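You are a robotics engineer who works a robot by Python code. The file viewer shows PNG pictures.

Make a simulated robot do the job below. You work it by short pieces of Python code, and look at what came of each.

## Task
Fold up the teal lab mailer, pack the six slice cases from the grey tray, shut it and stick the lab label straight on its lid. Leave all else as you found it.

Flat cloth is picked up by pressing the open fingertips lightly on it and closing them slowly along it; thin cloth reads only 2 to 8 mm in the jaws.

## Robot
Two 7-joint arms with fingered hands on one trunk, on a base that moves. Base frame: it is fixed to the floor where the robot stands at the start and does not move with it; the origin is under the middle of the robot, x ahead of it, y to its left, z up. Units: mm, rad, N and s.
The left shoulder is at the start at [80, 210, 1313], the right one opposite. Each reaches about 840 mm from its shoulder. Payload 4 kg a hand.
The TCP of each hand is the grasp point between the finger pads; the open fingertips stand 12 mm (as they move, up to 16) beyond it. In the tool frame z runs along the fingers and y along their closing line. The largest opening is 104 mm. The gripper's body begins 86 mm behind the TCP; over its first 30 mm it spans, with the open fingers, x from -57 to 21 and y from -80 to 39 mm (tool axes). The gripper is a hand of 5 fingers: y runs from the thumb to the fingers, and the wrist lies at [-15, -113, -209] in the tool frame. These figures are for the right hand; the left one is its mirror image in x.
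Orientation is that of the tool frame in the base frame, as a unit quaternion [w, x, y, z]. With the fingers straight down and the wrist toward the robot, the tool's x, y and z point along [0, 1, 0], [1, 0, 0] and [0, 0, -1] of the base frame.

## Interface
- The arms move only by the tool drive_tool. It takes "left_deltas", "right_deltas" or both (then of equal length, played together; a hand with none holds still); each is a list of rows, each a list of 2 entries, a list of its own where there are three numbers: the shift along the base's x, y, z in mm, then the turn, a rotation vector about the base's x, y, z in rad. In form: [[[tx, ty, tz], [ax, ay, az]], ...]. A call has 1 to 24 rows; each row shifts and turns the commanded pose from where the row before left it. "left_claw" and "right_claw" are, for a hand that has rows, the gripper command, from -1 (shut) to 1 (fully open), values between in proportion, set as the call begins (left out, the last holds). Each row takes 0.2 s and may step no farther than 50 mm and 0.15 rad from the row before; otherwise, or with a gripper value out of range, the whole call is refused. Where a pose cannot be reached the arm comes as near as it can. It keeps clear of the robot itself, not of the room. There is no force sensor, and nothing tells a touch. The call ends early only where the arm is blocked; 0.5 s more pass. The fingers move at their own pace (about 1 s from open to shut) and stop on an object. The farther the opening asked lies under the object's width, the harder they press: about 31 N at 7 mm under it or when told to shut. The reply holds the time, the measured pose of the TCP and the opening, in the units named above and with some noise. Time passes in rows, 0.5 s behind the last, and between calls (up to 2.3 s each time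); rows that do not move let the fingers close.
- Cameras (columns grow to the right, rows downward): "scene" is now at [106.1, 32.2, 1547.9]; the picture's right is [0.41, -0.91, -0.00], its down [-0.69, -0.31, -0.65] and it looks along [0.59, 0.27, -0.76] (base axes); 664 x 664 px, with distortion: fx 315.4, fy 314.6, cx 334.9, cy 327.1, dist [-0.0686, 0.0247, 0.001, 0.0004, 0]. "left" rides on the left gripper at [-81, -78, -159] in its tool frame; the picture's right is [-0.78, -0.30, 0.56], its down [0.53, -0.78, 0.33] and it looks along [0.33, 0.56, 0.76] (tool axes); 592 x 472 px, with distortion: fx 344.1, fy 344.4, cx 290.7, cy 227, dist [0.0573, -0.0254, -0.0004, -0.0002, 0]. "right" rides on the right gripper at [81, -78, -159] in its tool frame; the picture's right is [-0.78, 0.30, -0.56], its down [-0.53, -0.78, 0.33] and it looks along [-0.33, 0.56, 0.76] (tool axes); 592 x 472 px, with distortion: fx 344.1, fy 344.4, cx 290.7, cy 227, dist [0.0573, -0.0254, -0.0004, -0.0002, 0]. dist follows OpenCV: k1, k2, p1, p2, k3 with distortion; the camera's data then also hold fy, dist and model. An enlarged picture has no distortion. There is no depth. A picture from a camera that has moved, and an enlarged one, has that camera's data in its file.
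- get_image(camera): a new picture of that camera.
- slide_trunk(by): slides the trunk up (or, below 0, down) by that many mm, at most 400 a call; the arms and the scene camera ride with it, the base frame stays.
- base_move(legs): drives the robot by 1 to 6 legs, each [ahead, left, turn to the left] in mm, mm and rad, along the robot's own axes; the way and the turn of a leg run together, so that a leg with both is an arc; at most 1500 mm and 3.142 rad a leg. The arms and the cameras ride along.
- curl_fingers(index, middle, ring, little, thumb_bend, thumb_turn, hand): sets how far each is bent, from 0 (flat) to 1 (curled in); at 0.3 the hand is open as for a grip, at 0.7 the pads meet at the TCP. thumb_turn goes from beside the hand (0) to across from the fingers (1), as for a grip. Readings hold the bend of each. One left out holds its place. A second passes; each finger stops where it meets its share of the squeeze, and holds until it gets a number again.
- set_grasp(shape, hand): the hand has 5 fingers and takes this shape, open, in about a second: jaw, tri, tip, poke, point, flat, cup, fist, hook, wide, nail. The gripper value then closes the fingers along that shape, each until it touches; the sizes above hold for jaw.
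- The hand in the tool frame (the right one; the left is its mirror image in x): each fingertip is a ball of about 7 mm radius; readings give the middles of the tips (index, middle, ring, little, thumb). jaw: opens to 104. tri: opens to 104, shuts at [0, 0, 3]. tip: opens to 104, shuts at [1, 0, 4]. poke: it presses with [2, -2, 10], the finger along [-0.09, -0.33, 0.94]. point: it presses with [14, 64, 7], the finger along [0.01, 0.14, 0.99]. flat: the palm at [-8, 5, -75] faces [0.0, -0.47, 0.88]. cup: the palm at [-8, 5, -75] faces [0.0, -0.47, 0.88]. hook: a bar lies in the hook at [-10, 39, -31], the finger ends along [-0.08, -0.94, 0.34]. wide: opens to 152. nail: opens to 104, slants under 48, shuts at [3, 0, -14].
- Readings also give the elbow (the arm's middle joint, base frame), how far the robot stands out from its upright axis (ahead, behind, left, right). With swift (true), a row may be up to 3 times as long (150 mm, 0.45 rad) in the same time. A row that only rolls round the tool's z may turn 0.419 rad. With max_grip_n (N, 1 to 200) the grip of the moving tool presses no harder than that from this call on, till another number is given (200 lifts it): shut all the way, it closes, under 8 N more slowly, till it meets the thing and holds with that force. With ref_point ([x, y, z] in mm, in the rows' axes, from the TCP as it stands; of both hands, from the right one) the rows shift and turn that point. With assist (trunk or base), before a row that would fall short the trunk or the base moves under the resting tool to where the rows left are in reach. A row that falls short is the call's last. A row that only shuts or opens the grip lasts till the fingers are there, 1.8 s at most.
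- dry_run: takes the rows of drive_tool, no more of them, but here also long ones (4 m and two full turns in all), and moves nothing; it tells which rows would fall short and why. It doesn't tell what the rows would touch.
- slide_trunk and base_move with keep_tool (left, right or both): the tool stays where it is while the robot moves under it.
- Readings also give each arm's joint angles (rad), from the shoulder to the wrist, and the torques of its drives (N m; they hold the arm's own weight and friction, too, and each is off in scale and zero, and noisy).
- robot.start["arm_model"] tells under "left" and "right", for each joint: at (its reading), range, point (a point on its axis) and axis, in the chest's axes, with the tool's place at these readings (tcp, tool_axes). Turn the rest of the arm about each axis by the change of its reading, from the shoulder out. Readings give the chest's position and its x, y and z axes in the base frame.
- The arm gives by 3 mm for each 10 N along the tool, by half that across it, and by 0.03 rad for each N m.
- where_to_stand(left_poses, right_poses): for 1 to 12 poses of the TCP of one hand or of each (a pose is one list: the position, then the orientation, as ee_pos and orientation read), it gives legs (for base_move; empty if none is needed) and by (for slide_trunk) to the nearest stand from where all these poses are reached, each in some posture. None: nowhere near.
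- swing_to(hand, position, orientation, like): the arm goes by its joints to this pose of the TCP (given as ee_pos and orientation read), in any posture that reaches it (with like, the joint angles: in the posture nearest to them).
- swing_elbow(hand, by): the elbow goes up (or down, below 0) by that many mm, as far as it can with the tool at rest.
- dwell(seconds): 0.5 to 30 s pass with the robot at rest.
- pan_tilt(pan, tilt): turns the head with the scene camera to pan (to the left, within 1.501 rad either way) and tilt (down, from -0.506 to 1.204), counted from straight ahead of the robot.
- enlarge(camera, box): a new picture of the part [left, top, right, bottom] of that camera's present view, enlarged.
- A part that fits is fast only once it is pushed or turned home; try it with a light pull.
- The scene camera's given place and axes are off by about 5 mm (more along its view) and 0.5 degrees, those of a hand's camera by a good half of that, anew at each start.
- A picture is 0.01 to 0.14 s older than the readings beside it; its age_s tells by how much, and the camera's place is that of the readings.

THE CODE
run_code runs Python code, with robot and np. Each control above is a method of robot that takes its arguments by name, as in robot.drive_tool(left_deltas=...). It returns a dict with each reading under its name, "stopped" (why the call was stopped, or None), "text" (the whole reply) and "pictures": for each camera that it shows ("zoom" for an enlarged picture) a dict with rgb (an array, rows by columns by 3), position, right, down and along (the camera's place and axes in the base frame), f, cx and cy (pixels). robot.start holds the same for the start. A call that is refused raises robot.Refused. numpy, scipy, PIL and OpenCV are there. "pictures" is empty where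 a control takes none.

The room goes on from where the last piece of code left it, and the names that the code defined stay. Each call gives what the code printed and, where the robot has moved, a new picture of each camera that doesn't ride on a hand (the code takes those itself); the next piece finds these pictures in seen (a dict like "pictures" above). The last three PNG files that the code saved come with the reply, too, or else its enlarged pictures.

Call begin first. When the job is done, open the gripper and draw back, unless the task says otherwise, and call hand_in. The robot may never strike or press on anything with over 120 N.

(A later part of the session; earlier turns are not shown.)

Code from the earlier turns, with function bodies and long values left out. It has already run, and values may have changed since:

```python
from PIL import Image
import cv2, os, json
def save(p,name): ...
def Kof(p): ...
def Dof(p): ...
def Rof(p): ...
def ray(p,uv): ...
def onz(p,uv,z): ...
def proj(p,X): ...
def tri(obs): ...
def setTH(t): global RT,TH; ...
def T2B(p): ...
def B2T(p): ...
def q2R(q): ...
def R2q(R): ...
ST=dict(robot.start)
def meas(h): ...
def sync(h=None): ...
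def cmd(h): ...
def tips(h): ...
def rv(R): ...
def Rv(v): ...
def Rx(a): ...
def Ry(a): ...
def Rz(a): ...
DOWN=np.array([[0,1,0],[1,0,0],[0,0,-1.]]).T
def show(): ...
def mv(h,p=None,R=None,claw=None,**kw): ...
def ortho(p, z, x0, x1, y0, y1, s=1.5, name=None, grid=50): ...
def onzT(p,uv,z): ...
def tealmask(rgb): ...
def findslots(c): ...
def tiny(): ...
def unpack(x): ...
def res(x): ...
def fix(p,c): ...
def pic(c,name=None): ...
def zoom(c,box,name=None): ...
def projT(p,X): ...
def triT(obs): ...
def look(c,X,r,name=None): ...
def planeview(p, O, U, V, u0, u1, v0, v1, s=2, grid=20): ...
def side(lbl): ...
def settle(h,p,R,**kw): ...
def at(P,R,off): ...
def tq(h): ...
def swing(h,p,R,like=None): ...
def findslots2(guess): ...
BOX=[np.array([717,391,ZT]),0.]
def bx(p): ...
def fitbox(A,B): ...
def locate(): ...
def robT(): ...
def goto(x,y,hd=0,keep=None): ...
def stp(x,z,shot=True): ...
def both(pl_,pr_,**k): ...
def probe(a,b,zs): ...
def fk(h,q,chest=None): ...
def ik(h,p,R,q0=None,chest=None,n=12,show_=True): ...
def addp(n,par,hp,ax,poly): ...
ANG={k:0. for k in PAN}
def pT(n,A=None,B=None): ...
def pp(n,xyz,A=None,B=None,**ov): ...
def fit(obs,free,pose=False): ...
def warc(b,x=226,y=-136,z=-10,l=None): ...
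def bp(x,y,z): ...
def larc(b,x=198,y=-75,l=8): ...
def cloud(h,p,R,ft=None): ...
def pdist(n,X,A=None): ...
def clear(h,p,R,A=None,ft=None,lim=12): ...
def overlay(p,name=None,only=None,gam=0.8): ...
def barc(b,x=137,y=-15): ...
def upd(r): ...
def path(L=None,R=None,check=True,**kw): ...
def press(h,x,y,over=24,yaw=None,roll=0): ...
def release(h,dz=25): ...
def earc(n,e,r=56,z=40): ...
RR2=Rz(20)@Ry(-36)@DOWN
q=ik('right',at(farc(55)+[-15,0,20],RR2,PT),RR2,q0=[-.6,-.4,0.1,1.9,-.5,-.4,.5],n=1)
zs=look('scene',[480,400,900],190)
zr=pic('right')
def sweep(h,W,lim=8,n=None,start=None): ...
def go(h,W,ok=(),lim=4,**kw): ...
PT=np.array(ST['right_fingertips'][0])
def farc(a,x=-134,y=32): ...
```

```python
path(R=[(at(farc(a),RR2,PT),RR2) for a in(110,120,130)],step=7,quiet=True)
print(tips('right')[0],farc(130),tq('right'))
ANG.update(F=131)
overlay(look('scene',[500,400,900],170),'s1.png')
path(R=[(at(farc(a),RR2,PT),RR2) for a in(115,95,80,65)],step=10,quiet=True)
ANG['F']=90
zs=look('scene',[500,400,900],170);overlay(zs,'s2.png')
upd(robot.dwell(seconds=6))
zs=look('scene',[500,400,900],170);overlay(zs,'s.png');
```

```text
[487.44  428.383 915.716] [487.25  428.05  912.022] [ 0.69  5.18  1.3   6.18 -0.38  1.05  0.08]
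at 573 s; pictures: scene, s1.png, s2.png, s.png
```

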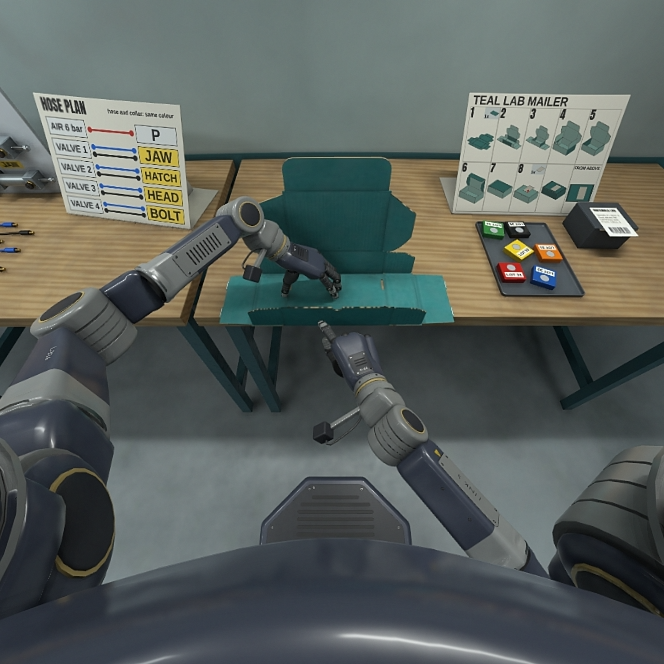

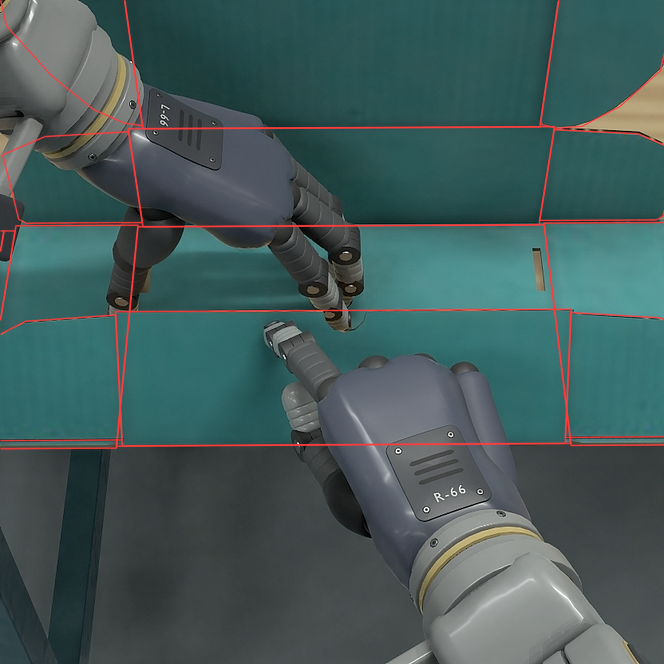

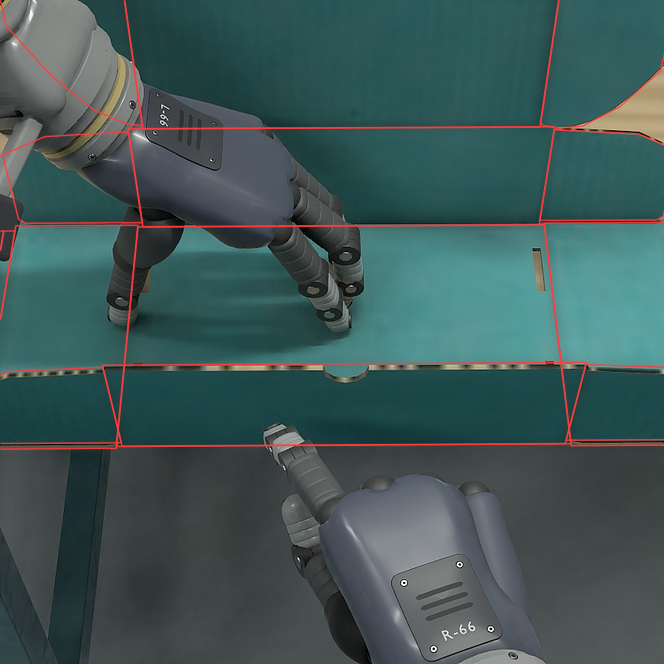

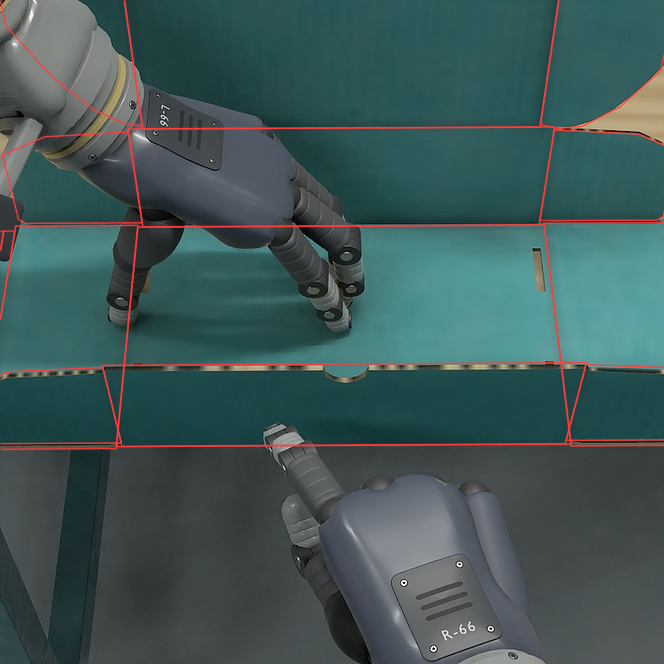

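```python
ANG['F']=88.5
Re=Rz(68)@Ry(-34)@DOWN
go('right',[(at([410,330,915],RR2,PT),RR2),(at([420,235,905],Re,PT),Re),(at(earc('FR',-15),Re,PT),Re)],step=25)
sync('right');mv('right',at(earc('FR',-10),Re,PT),Re,quiet=True)
for e in(0,45,90,130): print(clear('right',at(earc('FR',e),Re,PT),Re,dict(ANG,FR=e),lim=8))
path(R=[(at(earc('FR',e),Re,PT),Re) for e in range(0,61,15)],step=8,quiet=True)
ANG['FR']=60;overlay(look('scene',[500,280,900],120),'s1.png')
path(R=[(at(earc('FR',e),Re,PT),Re) for e in(75,90,105,118,130)],step=8,quiet=True)
ANG['FR']=130;overlay(look('scene',[500,280,900],120),'s2.png')
path(R=[(at(earc('FR',e),Re,PT),Re) for e in(110,90,70,55)],step=12,quiet=True)
ANG['FR']=90;zs=look('scene',[500,280,900],120);overlay(zs,'s.png');show()
```

```text
{'FR:i': 0}
{'FR:i': 0}
{'FR:i': -1}
{'FR:i': -1}
Traceback (most recent call last):
  File "code76", line 6, in <module>
    path(R=[(at(earc('FR',e),Re,PT),Re) for e in range(0,61,15)],step=8,quiet=True)
    ~~~~^^^^^^^^^^^^^^^^^^^^^^^^^^^^^^^^^^^^^^^^^^^^^^^^^^^^^^^^^^^^^^^^^^^^^^^^^^^
  File "code67", line 14, in path
    raise RuntimeError(r['text'].split('\n')[0])
RuntimeError: right hand would fall short: row 3, 4, 5 (row 3: joint 1 at its end (1 is at the shoulder); short by 9.0 mm and 0.0 rad; another posture of the arm reaches the last pose; with assist the robot looks for a place from which the rows are in reach)
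at 580 s; pictures: scene
```

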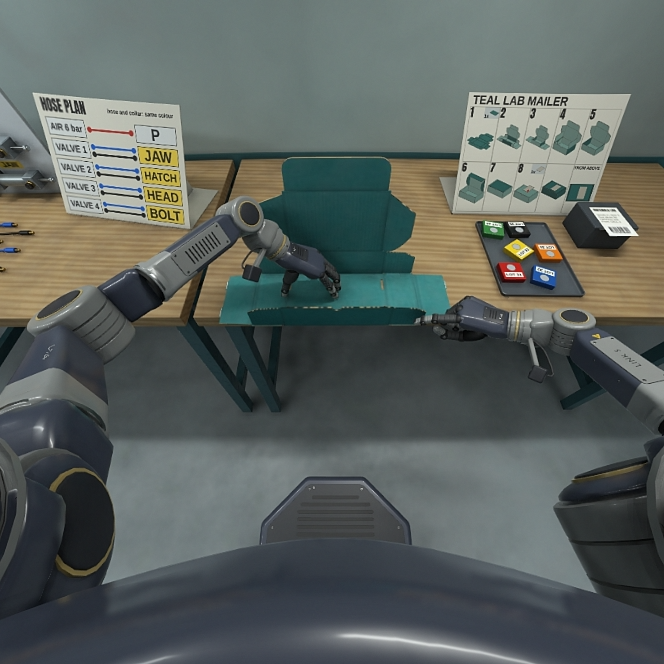

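```python
show()
go('right',[(at([415,200,920],Re,PT),Re),(at([400,130,1030],Re,PT),Re)],ok=('FR:i',))
Re=Rz(72)@Ry(-34)@DOWN
q=ik('right',at([420,130,1050],Re,PT),Re,q0=[1.2,.7,-1.2,1.5,1.7,-1.5,-1.4],n=1)
swing('right',at([420,130,1050],Re,PT),Re,like=q);show()
release('left')
goto(165,385,keep='both');sync();locate();show()
for n,yw in(('FR',72),('BR',86)):
    R_=Rz(BOX[1]+yw)@Ry(-34)@DOWN
    ik('right',at(earc(n,-15),R_,PT),R_,n=1)
tiny()
```

```text
left pos [539.1 455.5 873.7] err [ 1.5 -1.7 23.7] rot err [-0.089 -0.029 -0.002] w 94.7 q [ 0.42  1.17 -1.4   0.96  1.74 -1.16 -1.2 ]
right pos [430.4 172.8 868.4] err [-1.5 -0.9  0.9] rot err [ 0.001 -0.     0.003] w 0.0 q [-1.79 -1.1   1.24  1.31 -0.55  1.    1.29]
right cost 0.69 err 0.0 [ 1.34  0.97 -1.06  1.28  2.08 -1.65 -1.36] elbow [  87.  -51. 1044.]
Traceback (most recent call last):
  File "code77", line 5, in <module>
    swing('right',at([420,130,1050],Re,PT),Re,like=q);show()
    ~~~~~^^^^^^^^^^^^^^^^^^^^^^^^^^^^^^^^^^^^^^^^^^^^
  File "code21", line 6, in swing
    r=upd(robot.swing_to(**a));
          ~~~~~~~~~~~~~~^^^^^
Refused: it found no way there; nothing moved
at 585 s; pictures: scene
```

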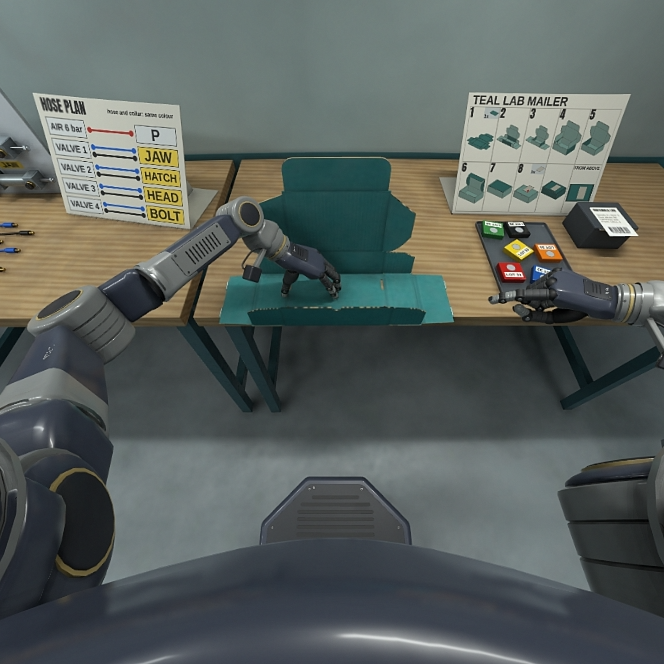

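```python
def jpath(h,q1,n=16):
    q0=np.array(ST[h+'_joint angles']);o={};P=[]
    for t in np.linspace(0,1,n):
        p,R,_=fk(h,q0+t*(np.array(q1)-q0));X,r,_=cloud(h,p,R);P.append(np.r_[p,(X[:,2]-r).min(),X[:,0].max(),X[:,1].min(),X[:,1].max()])
        for a,d in clear(h,p,R,lim=40).items(): o[a]=min(o.get(a,99),d)
    P=np.array(P);print('tcp range',P[:,:3].min(0).round(),P[:,:3].max(0).round(),'lowest',P[:,3].min().round(),'maxX',P[:,4].max().round(),'Y',P[:,5].min().round(),P[:,6].max().round(),o)
Rn=Rz(20)@Ry(-35)@DOWN
pn=np.array([480,130,1090.])
print(ST['right_joint angles'])
q=ik('right',pn,Rn,q0=[0.2,0.1,-0.2,2.0,0.5,-1.0,-0.2],n=1);jpath('right',q)
q2=ik('right',pn,Rn,q0=[1,0.4,-1,2.0,1,-1.0,-0.5],n=1);jpath('right',q2)
```

```text
[-1.585, -1.004, 1.836, 1.407, -0.951, 1.515, 1.733]
right cost 0.16 err 0.0 [ 0.98  0.5  -0.51  2.05  0.95 -1.31 -0.36] elbow [115.  76. 950.]
tcp range [388.  20. 935.] [ 543.  130. 1094.] lowest 876.0 maxX 584.0 Y -125.0 161.0 {}
right cost 0.16 err 0.0 [ 1.02  0.51 -0.55  2.05  0.96 -1.3  -0.35] elbow [112.  70. 952.]
tcp range [388.  24. 936.] [ 545.  130. 1097.] lowest 875.0 maxX 585.0 Y -125.0 161.0 {}
at 585 s; pictures: none, as the robot has not moved
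```

```python
go('right',[([430,180,1130],Rz(25)@Ry(-50)@DOWN)]);show()
pn=np.array([480,170,1150.]);Rn=Rz(25)@Ry(-45)@DOWN
q=ik('right',pn,Rn,q0=[0.2,0.1,-0.2,2.0,0.5,-1.0,-0.2],n=1);jpath('right',q)
```

```text
left pos [538.1 457.2 872.4] err [ 0.5  0.  22.4] rot err [-0.087 -0.027 -0.002] w 93.9 q [ 0.42  1.17 -1.4   0.96  1.74 -1.16 -1.2 ]
right pos [ 427.5  181.1 1129. ] err [-2.5  1.1 -1. ] rot err [ 0.    -0.004  0.004] w 0.0 q [-1.35 -0.82  1.68  2.28 -1.85  0.6   2.89]
right cost 0.14 err 0.0 [ 0.96  0.57 -0.53  2.1   1.06 -1.2  -0.3 ] elbow [126.  63. 959.]
tcp range [ 420.   31. 1129.] [ 514.  182. 1170.] lowest 1034.0 maxX 548.0 Y -23.0 212.0 {}
at 589 s; pictures: scene
```

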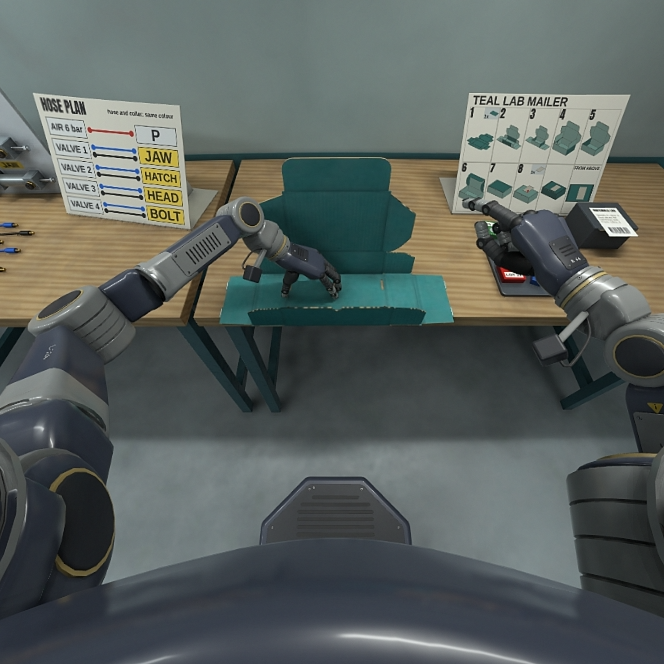

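```python
swing('right',pn,Rn,like=q);show()
go('right',[([450,130,1000],Re)])
release('left')
goto(150,385,keep='both');sync()
press('left',2,60);locate()
for n,yw in(('FR',72),('BR',86)):
    R_=Rz(BOX[1]+yw)@Ry(-34)@DOWN
    ik('right',at(earc(n,-15),R_,PT),R_,n=1)
go('right',[(at([420,195,925],Re,PT),Re),(at(earc('FR',-18),Re,PT),Re)],step=25)
sync('right');mv('right',at(earc('FR',-10),Re,PT),Re,quiet=True)
path(R=[(at(earc('FR',e),Re,PT),Re) for e in range(0,61,15)],step=8,quiet=True)
ANG['FR']=60;overlay(look('scene',[500,280,900],120),'s1.png')
path(R=[(at(earc('FR',e),Re,PT),Re) for e in(75,90,105,118,130)],step=8,quiet=True)
ANG['FR']=130;overlay(look('scene',[500,280,900],120),'s2.png')
path(R=[(at(earc('FR',e),Re,PT),Re) for e in(110,90,70,55)],step=12,quiet=True)
ANG['FR']=90;zs=look('scene',[500,280,900],120);overlay(zs,'s.png');show()
```

```text
Traceback (most recent call last):
  File "code80", line 1, in <module>
    swing('right',pn,Rn,like=q);show()
    ~~~~~^^^^^^^^^^^^^^^^^^^^^^
  File "code21", line 6, in swing
    r=upd(robot.swing_to(**a));
          ~~~~~~~~~~~~~~^^^^^
Refused: it found no way there; nothing moved
at 592 s; pictures: scene
```

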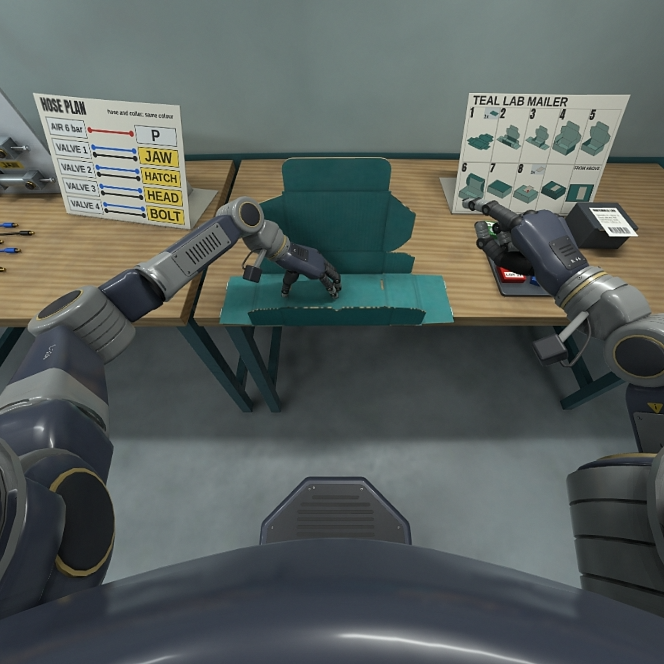

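```python
def jswing(h,q1):
    p,R,_=fk(h,q1);jpath(h,q1)
    try: swing(h,p,R,like=q1);print('ok',np.round(ST[h+'_joint angles'],2));return True
    except robot.Refused as e: print('refused',e);return False
for q1 in ([0.3,0.3,0.1,2.0,-1.5,0.5,2.0],[0.9,0.55,-0.5,2.0,0.0,-0.3,0.5],list(q)):
    if not jswing('right',q1): break
```

```text
tcp range [ 421.  149. 1065.] [ 503.  182. 1265.] lowest 1021.0 maxX 500.0 Y 63.0 212.0 {}
refused it found no way there; nothing moved
at 594 s; pictures: scene
```

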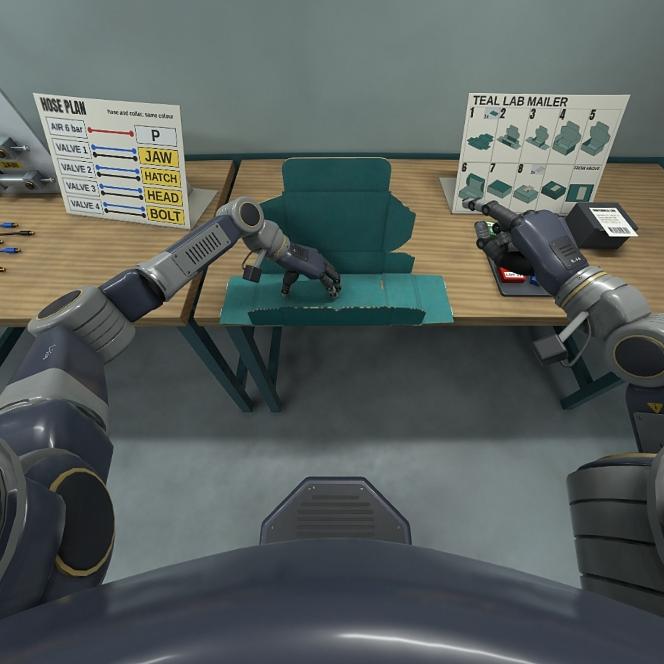

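```python
r=upd(robot.swing_elbow(hand='right',by=-150));show();print(B2T(ST['right_elbow']))
for q1 in ([-0.6,-0.4,0.7,2.1,-1.0,0.3,1.5],[0.0,0.2,0.0,1.9,-0.3,-0.3,0.5],[0.8,0.55,-0.5,1.9,0.7,-1.0,-0.2]):
    if not jswing('right',q1): break
```

```text
>> right hand out of reach, approached as far as the arm can: row 1
left pos [538.2 457.4 872.3] err [ 0.6  0.2 22.3] rot err [-0.087 -0.027 -0.002] w 94.1 q [ 0.42  1.17 -1.4   0.96  1.74 -1.16 -1.2 ]
right pos [ 428.2  183.1 1128.6] err [-1.8  3.1 -1.4] rot err [ 0.    -0.004  0.004] w 0.0 q [-1.78 -0.3   2.32  2.28 -1.96  1.13  2.66]
[ 57.349 111.249 929.6  ]
tcp range [ 425.  182. 1070.] [ 444.  230. 1135.] lowest 986.0 maxX 462.0 Y 69.0 260.0 {}
refused it found no way there; nothing moved
at 597 s; pictures: scene
```

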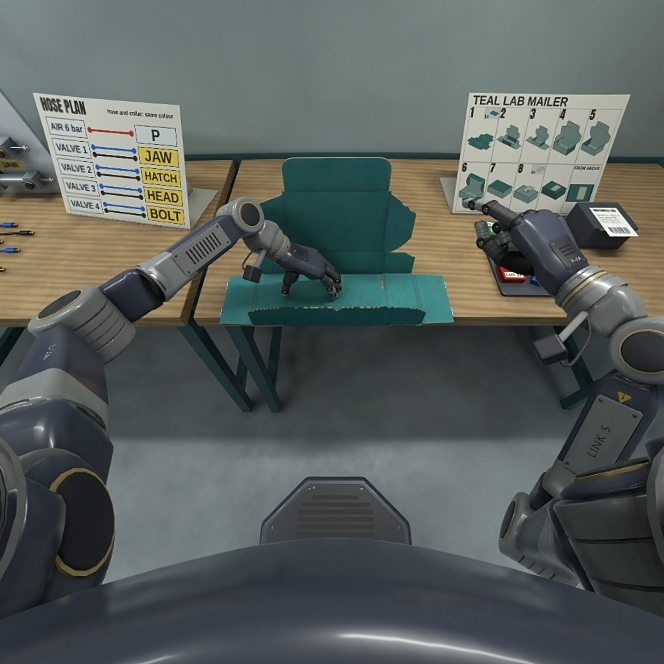

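```python
sync('right');release('left')
for q1 in ([-0.6,-0.4,0.7,2.1,-1.0,0.3,1.5],[0.0,0.2,0.0,1.9,-0.3,-0.3,0.5],[0.8,0.55,-0.5,1.9,0.7,-1.0,-0.2]):
    if not jswing('right',q1): break
else: pass
tiny()
```

```text
tcp range [ 430.  180. 1068.] [ 450.  228. 1134.] lowest 985.0 maxX 468.0 Y 67.0 258.0 {}
refused it found no way there; nothing moved
at 601 s; pictures: scene, t.png
```

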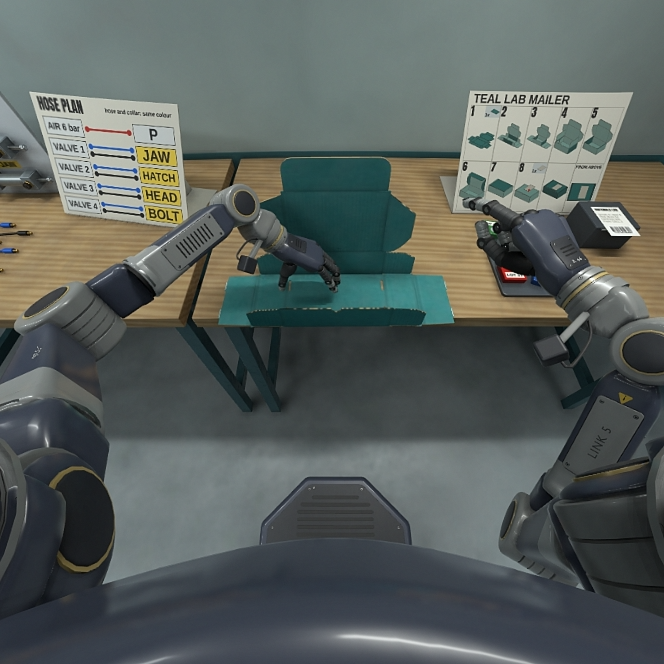

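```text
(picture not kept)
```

```python
upd(robot.set_grasp(shape='jaw',hand='right'))
ok=jswing('right',[-0.6,-0.4,0.7,2.1,-1.0,0.3,1.5])
if not ok:
    try:
        swing('right',meas('right')[0]+[10,0,10],meas('right')[1]);print('plain ok',ST['right_joint angles'])
    except robot.Refused as e: print('refused',e)
show()
```

```text
tcp range [ 430.  180. 1068.] [ 450.  228. 1134.] lowest 985.0 maxX 480.0 Y 67.0 251.0 {}
refused it found no way there; nothing moved
plain ok [-1.422, -0.908, 1.728, 2.265, -1.892, 0.567, 3.009]
left pos [537.9 457.1 898. ] err [ 0.1 -0.9 -1. ] rot err [0. 0. 0.] w 94.4 q [ 0.45  1.2  -1.37  1.04  1.72 -1.2  -1.14]
right pos [ 442.5  180.4 1138. ] err [0. 0. 0.] rot err [0. 0. 0.] w 95.5 q [-1.42 -0.91  1.73  2.26 -1.89  0.57  3.01]
at 607 s; pictures: scene
```

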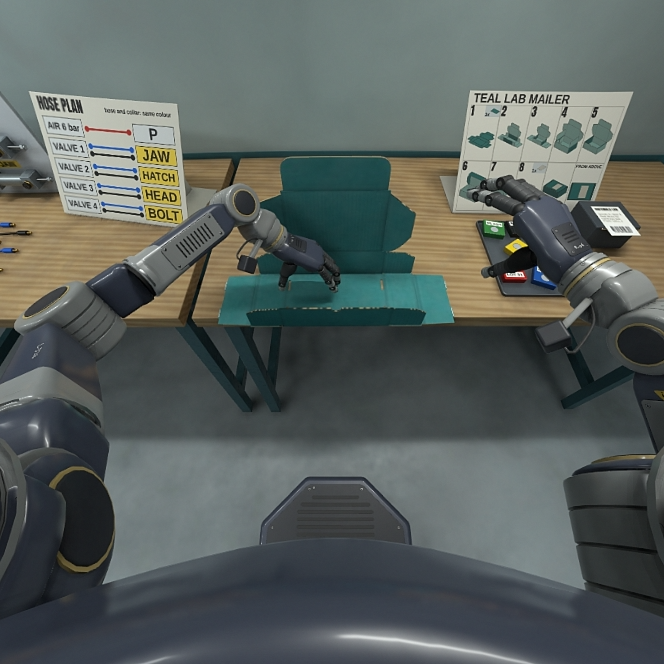

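```python
def jinfo(h,q1,n=14):
    q0=np.array(ST[h+'_joint angles']);lo=1e9;cl=99
    for t in np.linspace(0,1,n):
        p,R,_=fk(h,q0+t*(np.array(q1)-q0));X,r,_=cloud(h,p,R);lo=min(lo,(X[:,2]-r).min())
        cl=min([cl]+list(clear(h,p,R,lim=60).values()))
    return lo,cl
done=False
for pn,Rn in [([520,130,1130],Rz(25)@Ry(-45)@DOWN),([480,100,1080],DOWN),([500,120,1100],Rz(40)@Ry(-20)@DOWN),([560,120,1150],Rz(0)@Ry(-60)@DOWN),([520,60,1100],Rz(60)@Ry(-30)@DOWN),([450,100,1200],Rz(30)@Ry(-70)@DOWN)]:
  for q0 in ([0.9,0.6,-0.8,1.8,0.9,-1.2,-0.4],[0.9,0.6,-0.8,1.8,-2.0,1.0,2.6]):
    q=ik('right',np.array(pn,float),Rn,q0=q0,n=1,show_=False);lo,cl=jinfo('right',q);print(pn,q.round(2),round(lo),cl)
    if lo>930 and cl>50 and q[1]>0:
        try: swing('right',pn,Rn,like=q);done=True;break
        except robot.Refused as e: print('refused')
  if done:break
show()
```

```text
[520, 130, 1130] [ 0.94  0.6  -0.46  1.91  1.15 -1.16 -0.48] 1008 99
refused
[520, 130, 1130] [ 0.68  0.55 -0.14  1.91 -2.07  1.29  2.59] 947 99
refused
[480, 100, 1080] [ 1.19  1.49 -1.24  1.83  1.21 -1.38  0.59] 1024 99
refused
[480, 100, 1080] [ 0.38  0.84 -0.06  1.82 -2.86  2.01  3.  ] 903 13
[500, 120, 1100] [ 1.18  1.11 -0.92  1.66  1.53 -1.3  -0.45] 1001 99
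refused
[500, 120, 1100] [ 1.25  1.22 -1.07  1.66 -1.49  1.17  2.69] 978 99
refused
[560, 120, 1150] [ 0.55  0.35 -0.29  2.02  0.43 -0.68 -0.21] 1010 99
refused
[560, 120, 1150] [ 0.31  0.34 -0.01  2.02 -2.67  0.71  2.82] 950 57
refused
[520, 60, 1100] [ 1.09  1.19 -0.83  1.11  1.95 -1.53 -1.11] 926 37
[520, 60, 1100] [ 1.2   1.36 -1.2   1.11 -0.84  1.35  1.93] 946 60
refused
[450, 100, 1200] [ 0.84  0.41 -0.01  1.96  1.64 -1.21 -0.81] 996 99
refused
[450, 100, 1200] [ 0.97  0.41 -0.17  1.96 -1.47  1.16  2.32] 972 99
refused
left pos [537.9 457.1 898. ] err [ 0.1 -0.9 -1. ] rot err [0. 0. 0.] w 94.4 q [ 0.45  1.2  -1.37  1.04  1.72 -1.2  -1.14]
right pos [ 442.5  180.4 1138. ] err [0. 0. 0.] rot err [0. 0. 0.] w 95.5 q [-1.42 -0.91  1.73  2.26 -1.89  0.57  3.01]
at 614 s; pictures: scene
```

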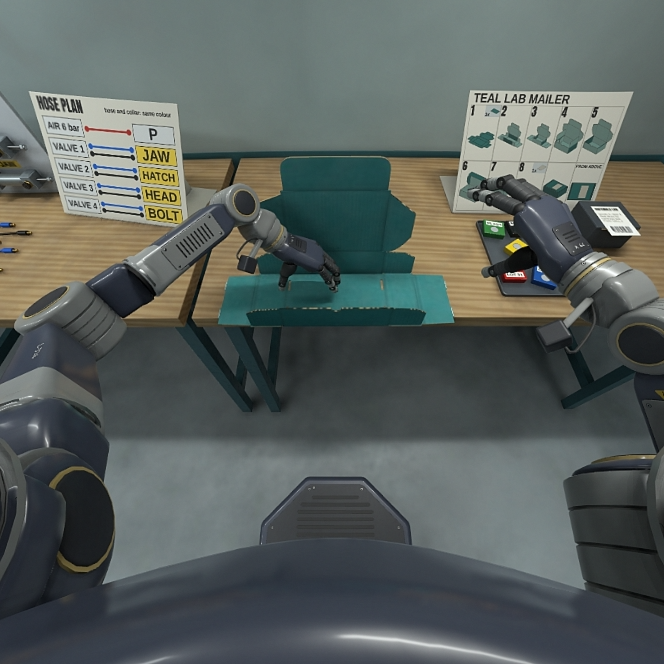

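```python
go('left',[(bp(-5,70,980),None),([480,560,1020],Rz(-60)@DOWN)])
goto(-230,394)
done=False
for pn,Rn in [([330,130,1100],Rz(25)@Ry(-45)@DOWN),([290,130,1020],DOWN),([320,160,960],Rz(60)@Ry(-22)@DOWN)]:
  for q0 in ([0.9,0.6,-0.8,1.8,0.9,-1.2,-0.4],):
    q=ik('right',np.array(pn,float),Rn,q0=q0,n=1,show_=False);lo,cl=jinfo('right',q);print(pn,q.round(2),round(lo),cl)
    if cl>50 and q[1]>0:
        try: swing('right',pn,Rn,like=q);done=True;break
        except robot.Refused as e: print('refused')
  if done:break
show()
```

```text
robot (array([-229.044,  395.298]), 0.007999999999999952) [578.0, 270.0, 533.0, 512.0]
[330, 130, 1100] [ 0.87  0.51 -0.41  1.86  1.13 -1.12 -0.6 ] 989 99
refused
[290, 130, 1020] [ 1.1   1.29 -1.32  1.84  0.96 -1.36  0.66] 1008 99
refused
[320, 160, 960] [ 1.03  0.89 -1.02  1.33  1.64 -1.29 -1.08] 924 99
left pos [ 274.   558.2 1019. ] err [ 0.1 -0.3 -0.2] rot err [0. 0. 0.] w 94.4 q [ 0.95  1.38 -1.36  1.64  1.64 -1.19 -0.42]
right pos [320.  160.7 959.9] err [0. 0. 0.] rot err [0. 0. 0.] w 95.7 q [ 1.02  0.85 -0.95  1.35  1.59 -1.33 -1.07]
at 627 s; pictures: scene
```

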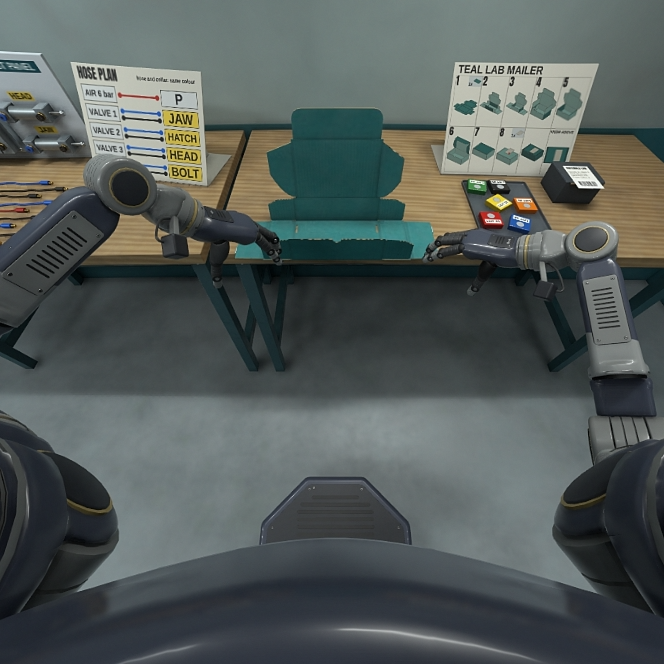

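```python
upd(robot.set_grasp(shape='point',hand='right'))
Re=Rz(72)@Ry(-34)@DOWN
path(R=[([290,130,1000],Re)],quiet=True)
goto(-50,390)
goto(140,385,keep='both');sync();show();PT=np.array(ST['right_fingertips'][0]);print(PT)
locate()
go('left',[(bp(-5,70,980),Rz(-90)@DOWN),(bp(0,62,910),Rz(-90)@DOWN)])
press('left',2,60)
go('right',[(at([420,195,935],Re,PT),Re),(at(earc('FR',-18),Re,PT),Re)],step=25)
sync('right');mv('right',at(earc('FR',-10),Re,PT),Re,quiet=True)
path(R=[(at(earc('FR',e),Re,PT),Re) for e in range(0,61,15)],step=8,quiet=True)
ANG['FR']=60;overlay(look('scene',[500,280,900],120),'s1.png')
path(R=[(at(earc('FR',e),Re,PT),Re) for e in(75,90,105,118,130)],step=8,quiet=True)
ANG['FR']=130;overlay(look('scene',[500,280,900],120),'s2.png')
path(R=[(at(earc('FR',e),Re,PT),Re) for e in(110,90,70,55)],step=12,quiet=True)
ANG['FR']=90;zs=look('scene',[500,280,900],120);overlay(zs,'s.png');show()
```

```text
robot (array([-44.65 , 387.692]), 0.0020000000000000018) [577.0, 270.0, 533.0, 525.0]
robot (array([141.556, 385.399]), -0.009000000000000008) [393.0, 270.0, 572.0, 521.0]
left pos [ 457.9  548.8 1018.7] err [0. 0. 0.] rot err [0. 0. 0.] w 94.4 q [ 1.45  1.3  -1.41  2.33  1.6  -1.23 -0.2 ]
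right pos [473.4 121.3 999.5] err [0. 0. 0.] rot err [0. 0. 0.] w 95.6 q [ 1.6   0.5  -0.89  1.78  1.82 -1.93 -1.14]
[14.  62.9 -0.4]
[1, 3]
box [534.2 395.4 863.8] 0.15 res 0.1
left press [[532.0, 393.0, 868.4], [548.8, 396.5, 871.8], [537.0, 511.6, 870.5]]
Traceback (most recent call last):
  File "code87", line 9, in <module>
    go('right',[(at([420,195,935],Re,PT),Re),(at(earc('FR',-18),Re,PT),Re)],step=25)
    ~~^^^^^^^^^^^^^^^^^^^^^^^^^^^^^^^^^^^^^^^^^^^^^^^^^^^^^^^^^^^^^^^^^^^^^^^^^^^^^^
  File "code74", line 16, in go
    return path(**{'L' if h=='left' else 'R':W},**kw)
  File "code67", line 14, in path
    raise RuntimeError(r['text'].split('\n')[0])
RuntimeError: right hand would fall short: row 2, 3, 5 (row 2: joint 1, 6 at its end (1 is at the shoulder); short by 18.0 mm and 0.0 rad; another posture of the arm reaches the last pose; with assist the robot looks for a place from which the rows are in reach)
at 647 s; pictures: scene, 888_zoom.png, 890_zoom.png, 892_zoom.png
```

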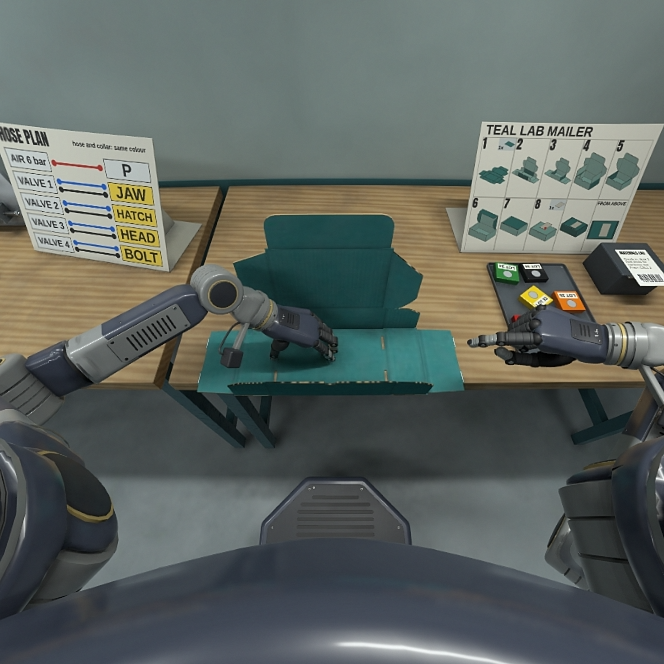

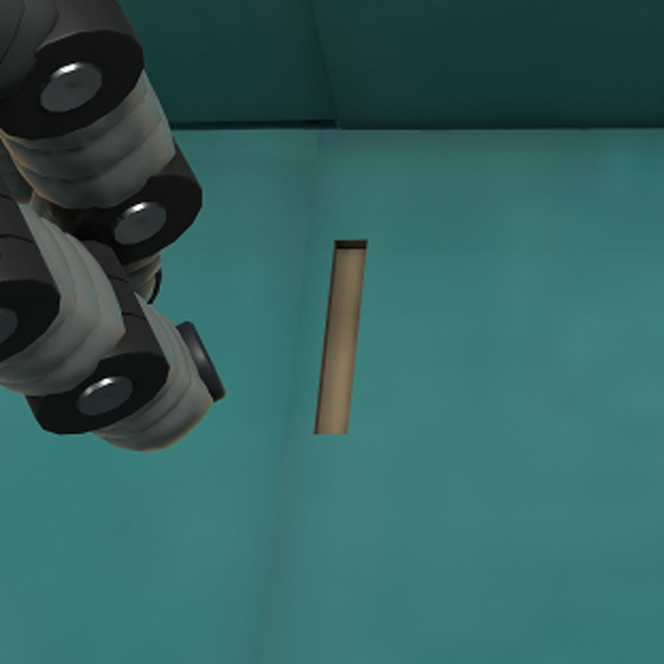

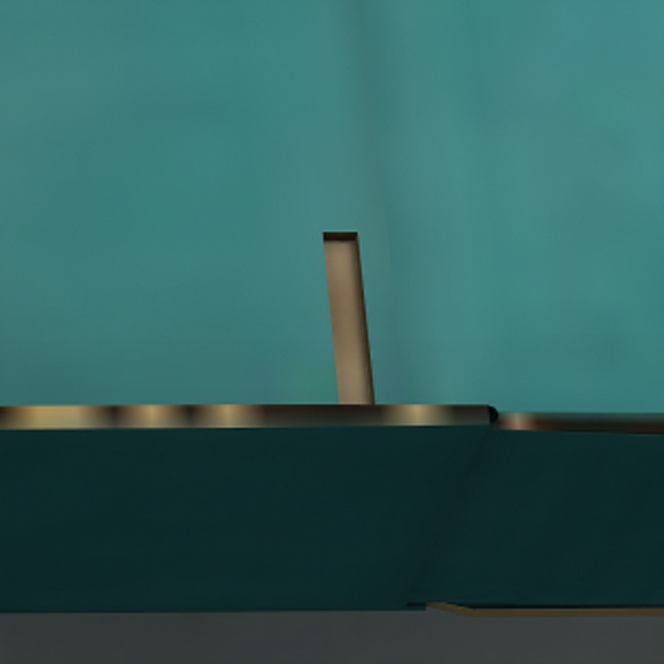

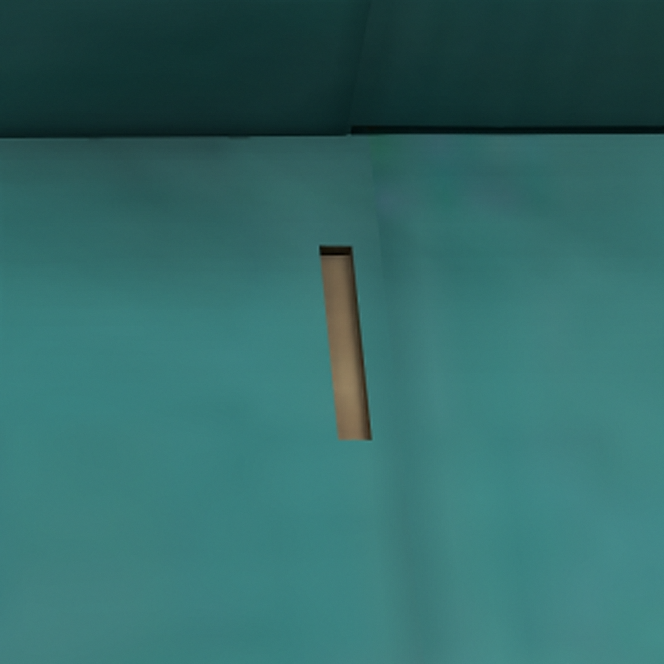

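```python
_locate=locate
def locate(): _locate();tiny()
Rb_=Rz(86)@Ry(-34)@DOWN
go('right',[(at([560,150,960],Rb_,PT),Rb_),(at([640,170,915],Rb_,PT),Rb_),(at(earc('BR',-20),Rb_,PT),Rb_)],step=25)
sync('right');mv('right',at(earc('BR',-12),Rb_,PT),Rb_,quiet=True)
for e in(0,45,90,130): print(clear('right',at(earc('BR',e),Rb_,PT),Rb_,dict(ANG,BR=e),lim=8))
path(R=[(at(earc('BR',e),Rb_,PT),Rb_) for e in range(0,61,15)],step=8,quiet=True)
ANG['BR']=60;a=overlay(look('scene',[570,280,900],120))
path(R=[(at(earc('BR',e),Rb_,PT),Rb_) for e in(75,90,105,118,132)],step=8,quiet=True)
ANG['BR']=132;b=overlay(look('scene',[570,280,900],120))
path(R=[(at(earc('BR',e),Rb_,PT),Rb_) for e in(110,90,70,55)],step=12,quiet=True)
ANG['BR']=90;zs=look('scene',[570,280,900],120);c=overlay(zs)
def mont(ims,name='m.png',f=0.75): Image.fromarray(np.hstack([cv2.resize(np.asarray(i).astype(np.uint8),None,fx=f*664/i.shape[0],fy=f*664/i.shape[0],interpolation=cv2.INTER_AREA)[:int(f*664)-1] for i in ims])).save(name)
mont([a,b,c]);show()
```

```text
{'BR:i': -1}
{'BR:i': 0}
{'BR:i': 0}
{'BR:i': 0, 'WR:m': 4, 'WR:r': 6}
left pos [537.3 453.2 872.3] err [ 1.3 -3.1 22.3] rot err [-0.096 -0.022  0.006] w 100.0 q [ 0.89  1.06 -1.68  1.73  1.49 -1.05 -0.82]
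right pos [584.  186.  870.2] err [-0.4 -1.5 -0.3] rot err [-0.002 -0.004  0.   ] w 0.1 q [ 1.09  0.67 -1.08  1.14  1.82 -1.63 -1.66]
at 662 s; pictures: scene, m.png
```

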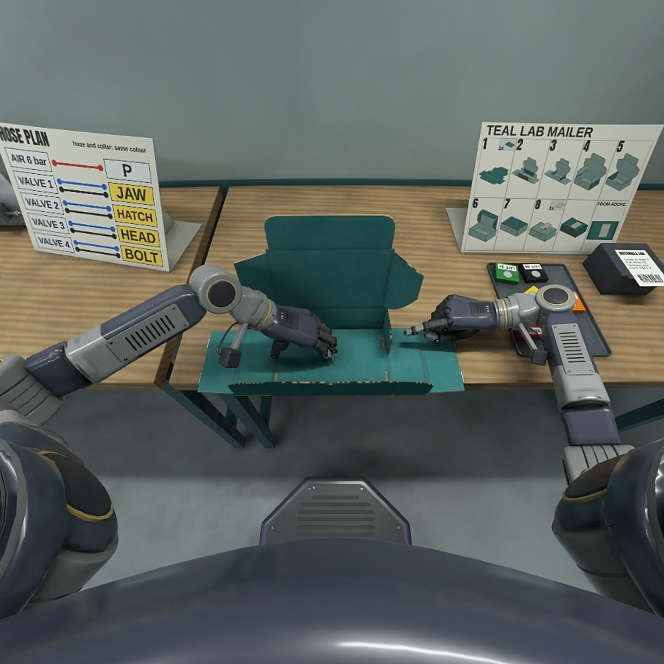

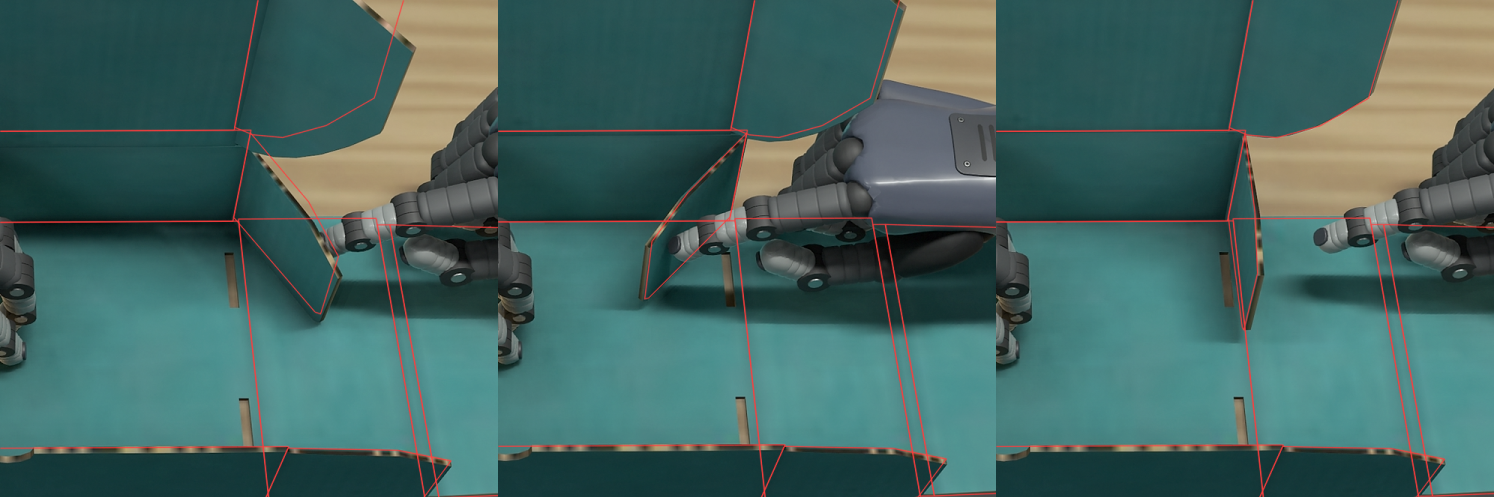

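```python
path(R=[(at(earc('BR',e),Rb_,PT),Rb_) for e in(80,105,122,137,115,90,60)],step=12,quiet=True)
ANG['BR']=92
go('right',[(at([545,170,935],Rb_,PT),Rb_)])
release('left',12);goto(45,390,keep='both');sync();press('left',2,60)
Re=Rz(76)@Ry(-34)@DOWN
def ear(h,n,Re,peak=136):
    P_=np.array(ST[h+'_fingertips'][0]);k='L' if h=='left' else 'R'
    sync(h);mv(h,at(earc(n,-12),Re,P_),Re,quiet=True)
    path(**{k:[(at(earc(n,e),Re,P_),Re) for e in(0,15,30,45,60,75,90,105,120,peak)]},step=10,quiet=True)
    ANG[n]=peak;c=bx([0,(116 if n[1]=='L' else -116),30]);b=overlay(look('scene',c,120))
    path(**{k:[(at(earc(n,e),Re,P_),Re) for e in(115,90,70,55)]},step=14,quiet=True)
    ANG[n]=92;z=look('scene',c,120);mont([b,overlay(z)]);return z
go('right',[(at([470,165,945],Re,PT),Re),(at([425,175,925],Re,PT),Re),(at(earc('FR',-20),Re,PT),Re)],step=25)
zs=ear('right','FR',Re);show()
```

```text
robot (array([ 40.634, 390.394]), 0.007999999999999952) [574.0, 270.0, 461.0, 539.0]
left press [[532.2, 394.1, 867.9], [548.5, 396.1, 871.6], [537.8, 512.7, 870.5]]
left pos [537.5 455.1 872.3] err [ 1.4 -1.3 22.3] rot err [-0.095 -0.028 -0.003] w 94.7 q [ 0.62  1.12 -1.5   1.31  1.66 -1.11 -1.04]
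right pos [498.5 186.2 869.5] err [ 0.4 -0.2  0.4] rot err [ 0.003 -0.001  0.003] w 96.1 q [ 1.19  0.58 -1.07  1.25  1.74 -1.53 -1.57]
at 687 s; pictures: scene, m.png
```

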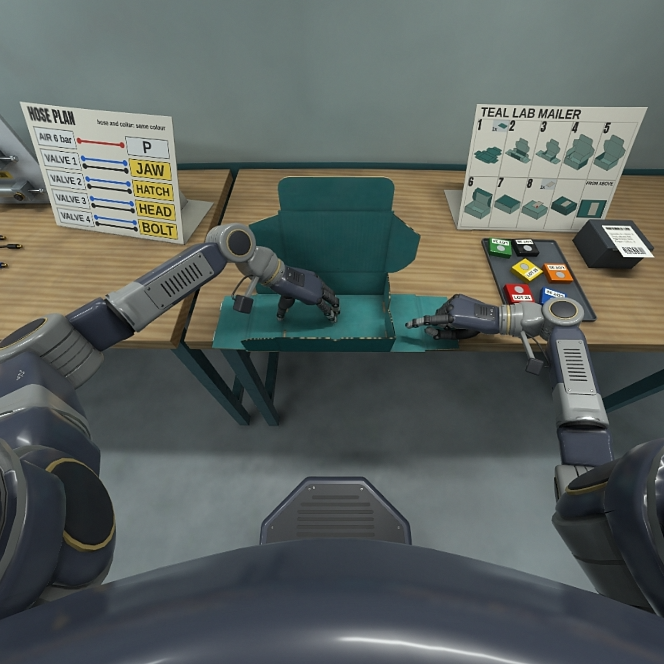

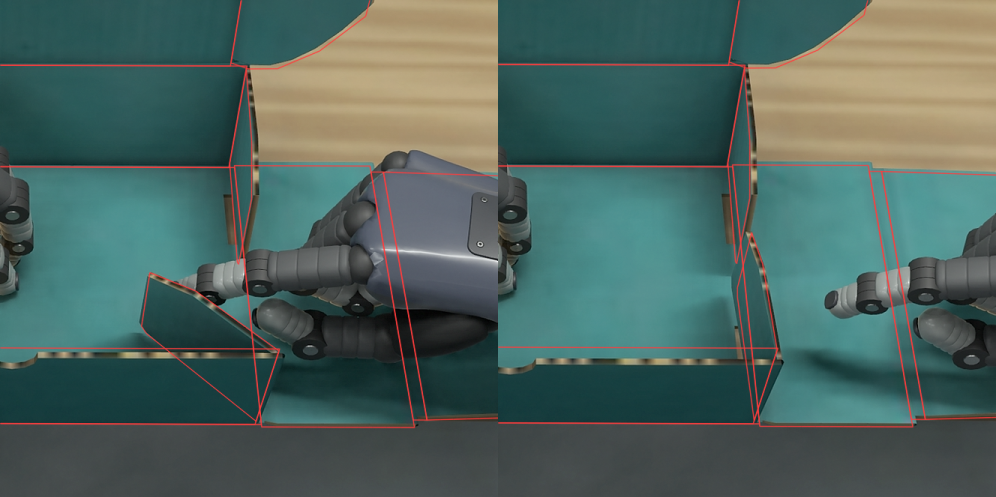

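```python
ANG.update(FR=92,BR=90,F=84)
go('right',[(at([510,200,975],Re,PT),Re),([480,170,1010],Rz(85)@Ry(-10)@DOWN)])
release('left')
ReL=Rz(-76)@Ry(-34)@DOWN
go('left',[(bp(-15,75,985),None),([470,640,1000],Rz(-80)@Ry(-15)@DOWN)])
upd(robot.set_grasp(shape='jaw',hand='right'));upd(robot.set_grasp(shape='point',hand='left'))
PL=np.array(ST['left_fingertips'][0]);print(PL)
RH=Rz(90)@DOWN
go('right',[(bp(-25,-120,985),RH),(bp(-25,-35,975),RH),(bp(-25,-35,905),RH)])
press('right',-25,-35)
print(clear('right',*meas('right')))
go('left',[(at([430,620,950],ReL,PL),ReL),(at(earc('FL',-20),ReL,PL),ReL)],step=25)
zs=ear('left','FL',ReL);show()
```

```text
[-13.2  62.6   0.6]
right press [[503.5, 421.4, 867.1], [519.3, 422.1, 869.5], [510.1, 302.3, 869.3]]
{'base:i': -4, 'base:m': -2, 'base:r': 0, 'base:t': -2, 'FR:t': 9, 'table:i': -1}
left pos [493.3 602.9 877.6] err [-0.8 -0.   2. ] rot err [ 0.002 -0.     0.003] w 0.2 q [ 1.28  0.76 -1.36  1.25  1.99 -1.4  -1.6 ]
right pos [509.1 361.1 871.9] err [-0.2  1.7 21.9] rot err [ 0.099 -0.026 -0.001] w 90.8 q [ 0.58  0.92 -1.32  1.44  1.37 -1.23 -0.9 ]
at 716 s; pictures: scene, m.png
```

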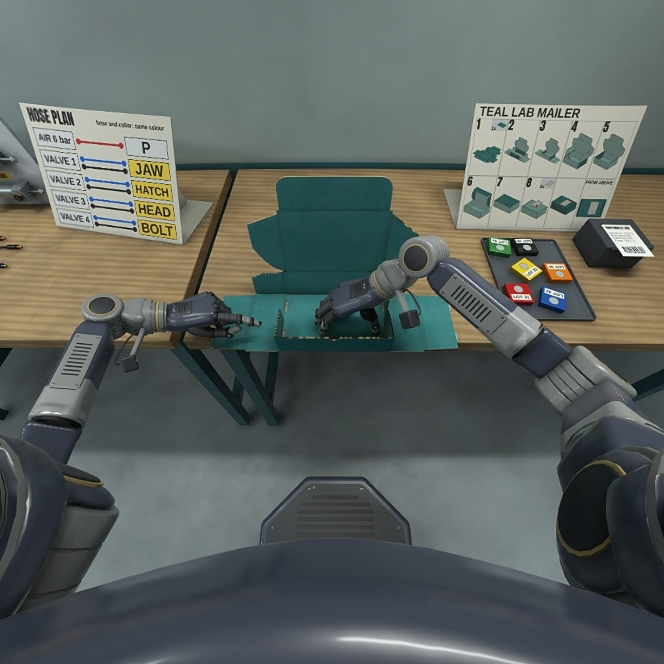

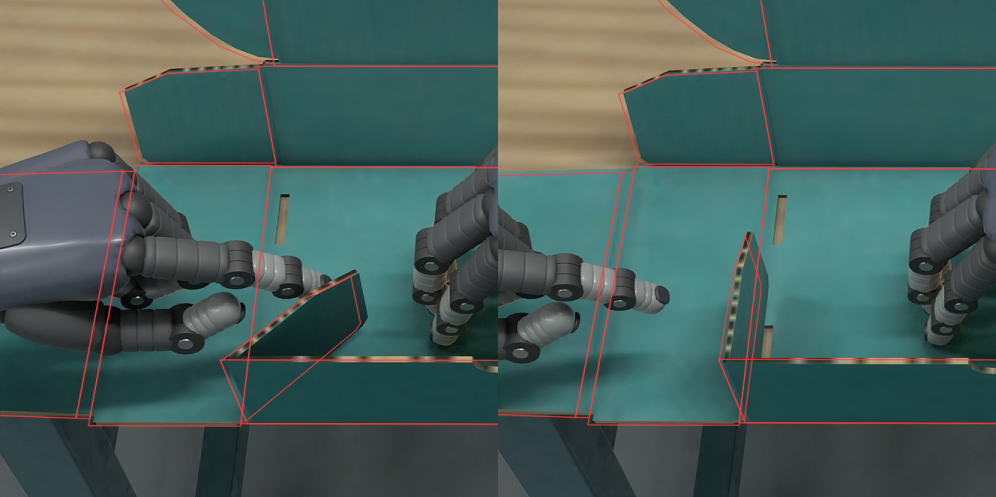

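```python
ANG['FL']=95;BOX[0][1]-=2
RbL=Rz(-86)@Ry(-34)@DOWN
go('left',[(at([530,620,925],RbL,PL),RbL)])
release('right',12);goto(125,395,keep='both');sync();press('right',-25,-35,over=22);locate()
go('left',[(at([570,630,930],RbL,PL),RbL),(at([642,622,915],RbL,PL),RbL),(at(earc('BL',-20),RbL,PL),RbL)],step=25)
zs=ear('left','BL',RbL,peak=135);show()
```

```text
robot (array([129.9  , 392.498]), -0.0020000000000000018) [476.0, 270.0, 543.0, 453.0]
right press [[503.0, 417.1, 870.0], [518.2, 416.7, 871.5], [508.2, 299.9, 870.6]]
[1]
left pos [585.5 600.7 871.7] err [ 1.  -0.1  0.2] rot err [0.003 0.002 0.002] w 0.2 q [ 1.11  0.82 -1.3   1.07  2.03 -1.53 -1.71]
right pos [508.6 357.5 872.4] err [-0.7  0.2 20.4] rot err [ 0.093 -0.022  0.003] w 92.7 q [ 0.82  0.78 -1.5   1.78  1.23 -1.26 -0.77]
at 737 s; pictures: scene, t.png, m.png
```

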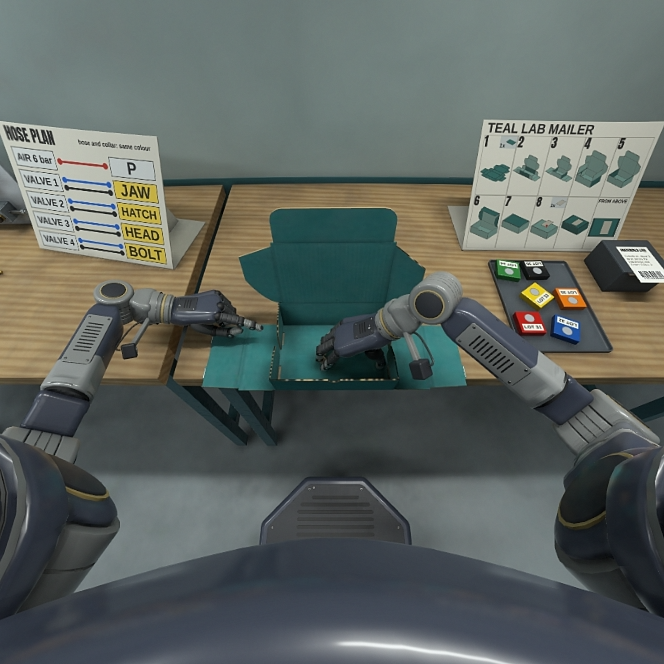

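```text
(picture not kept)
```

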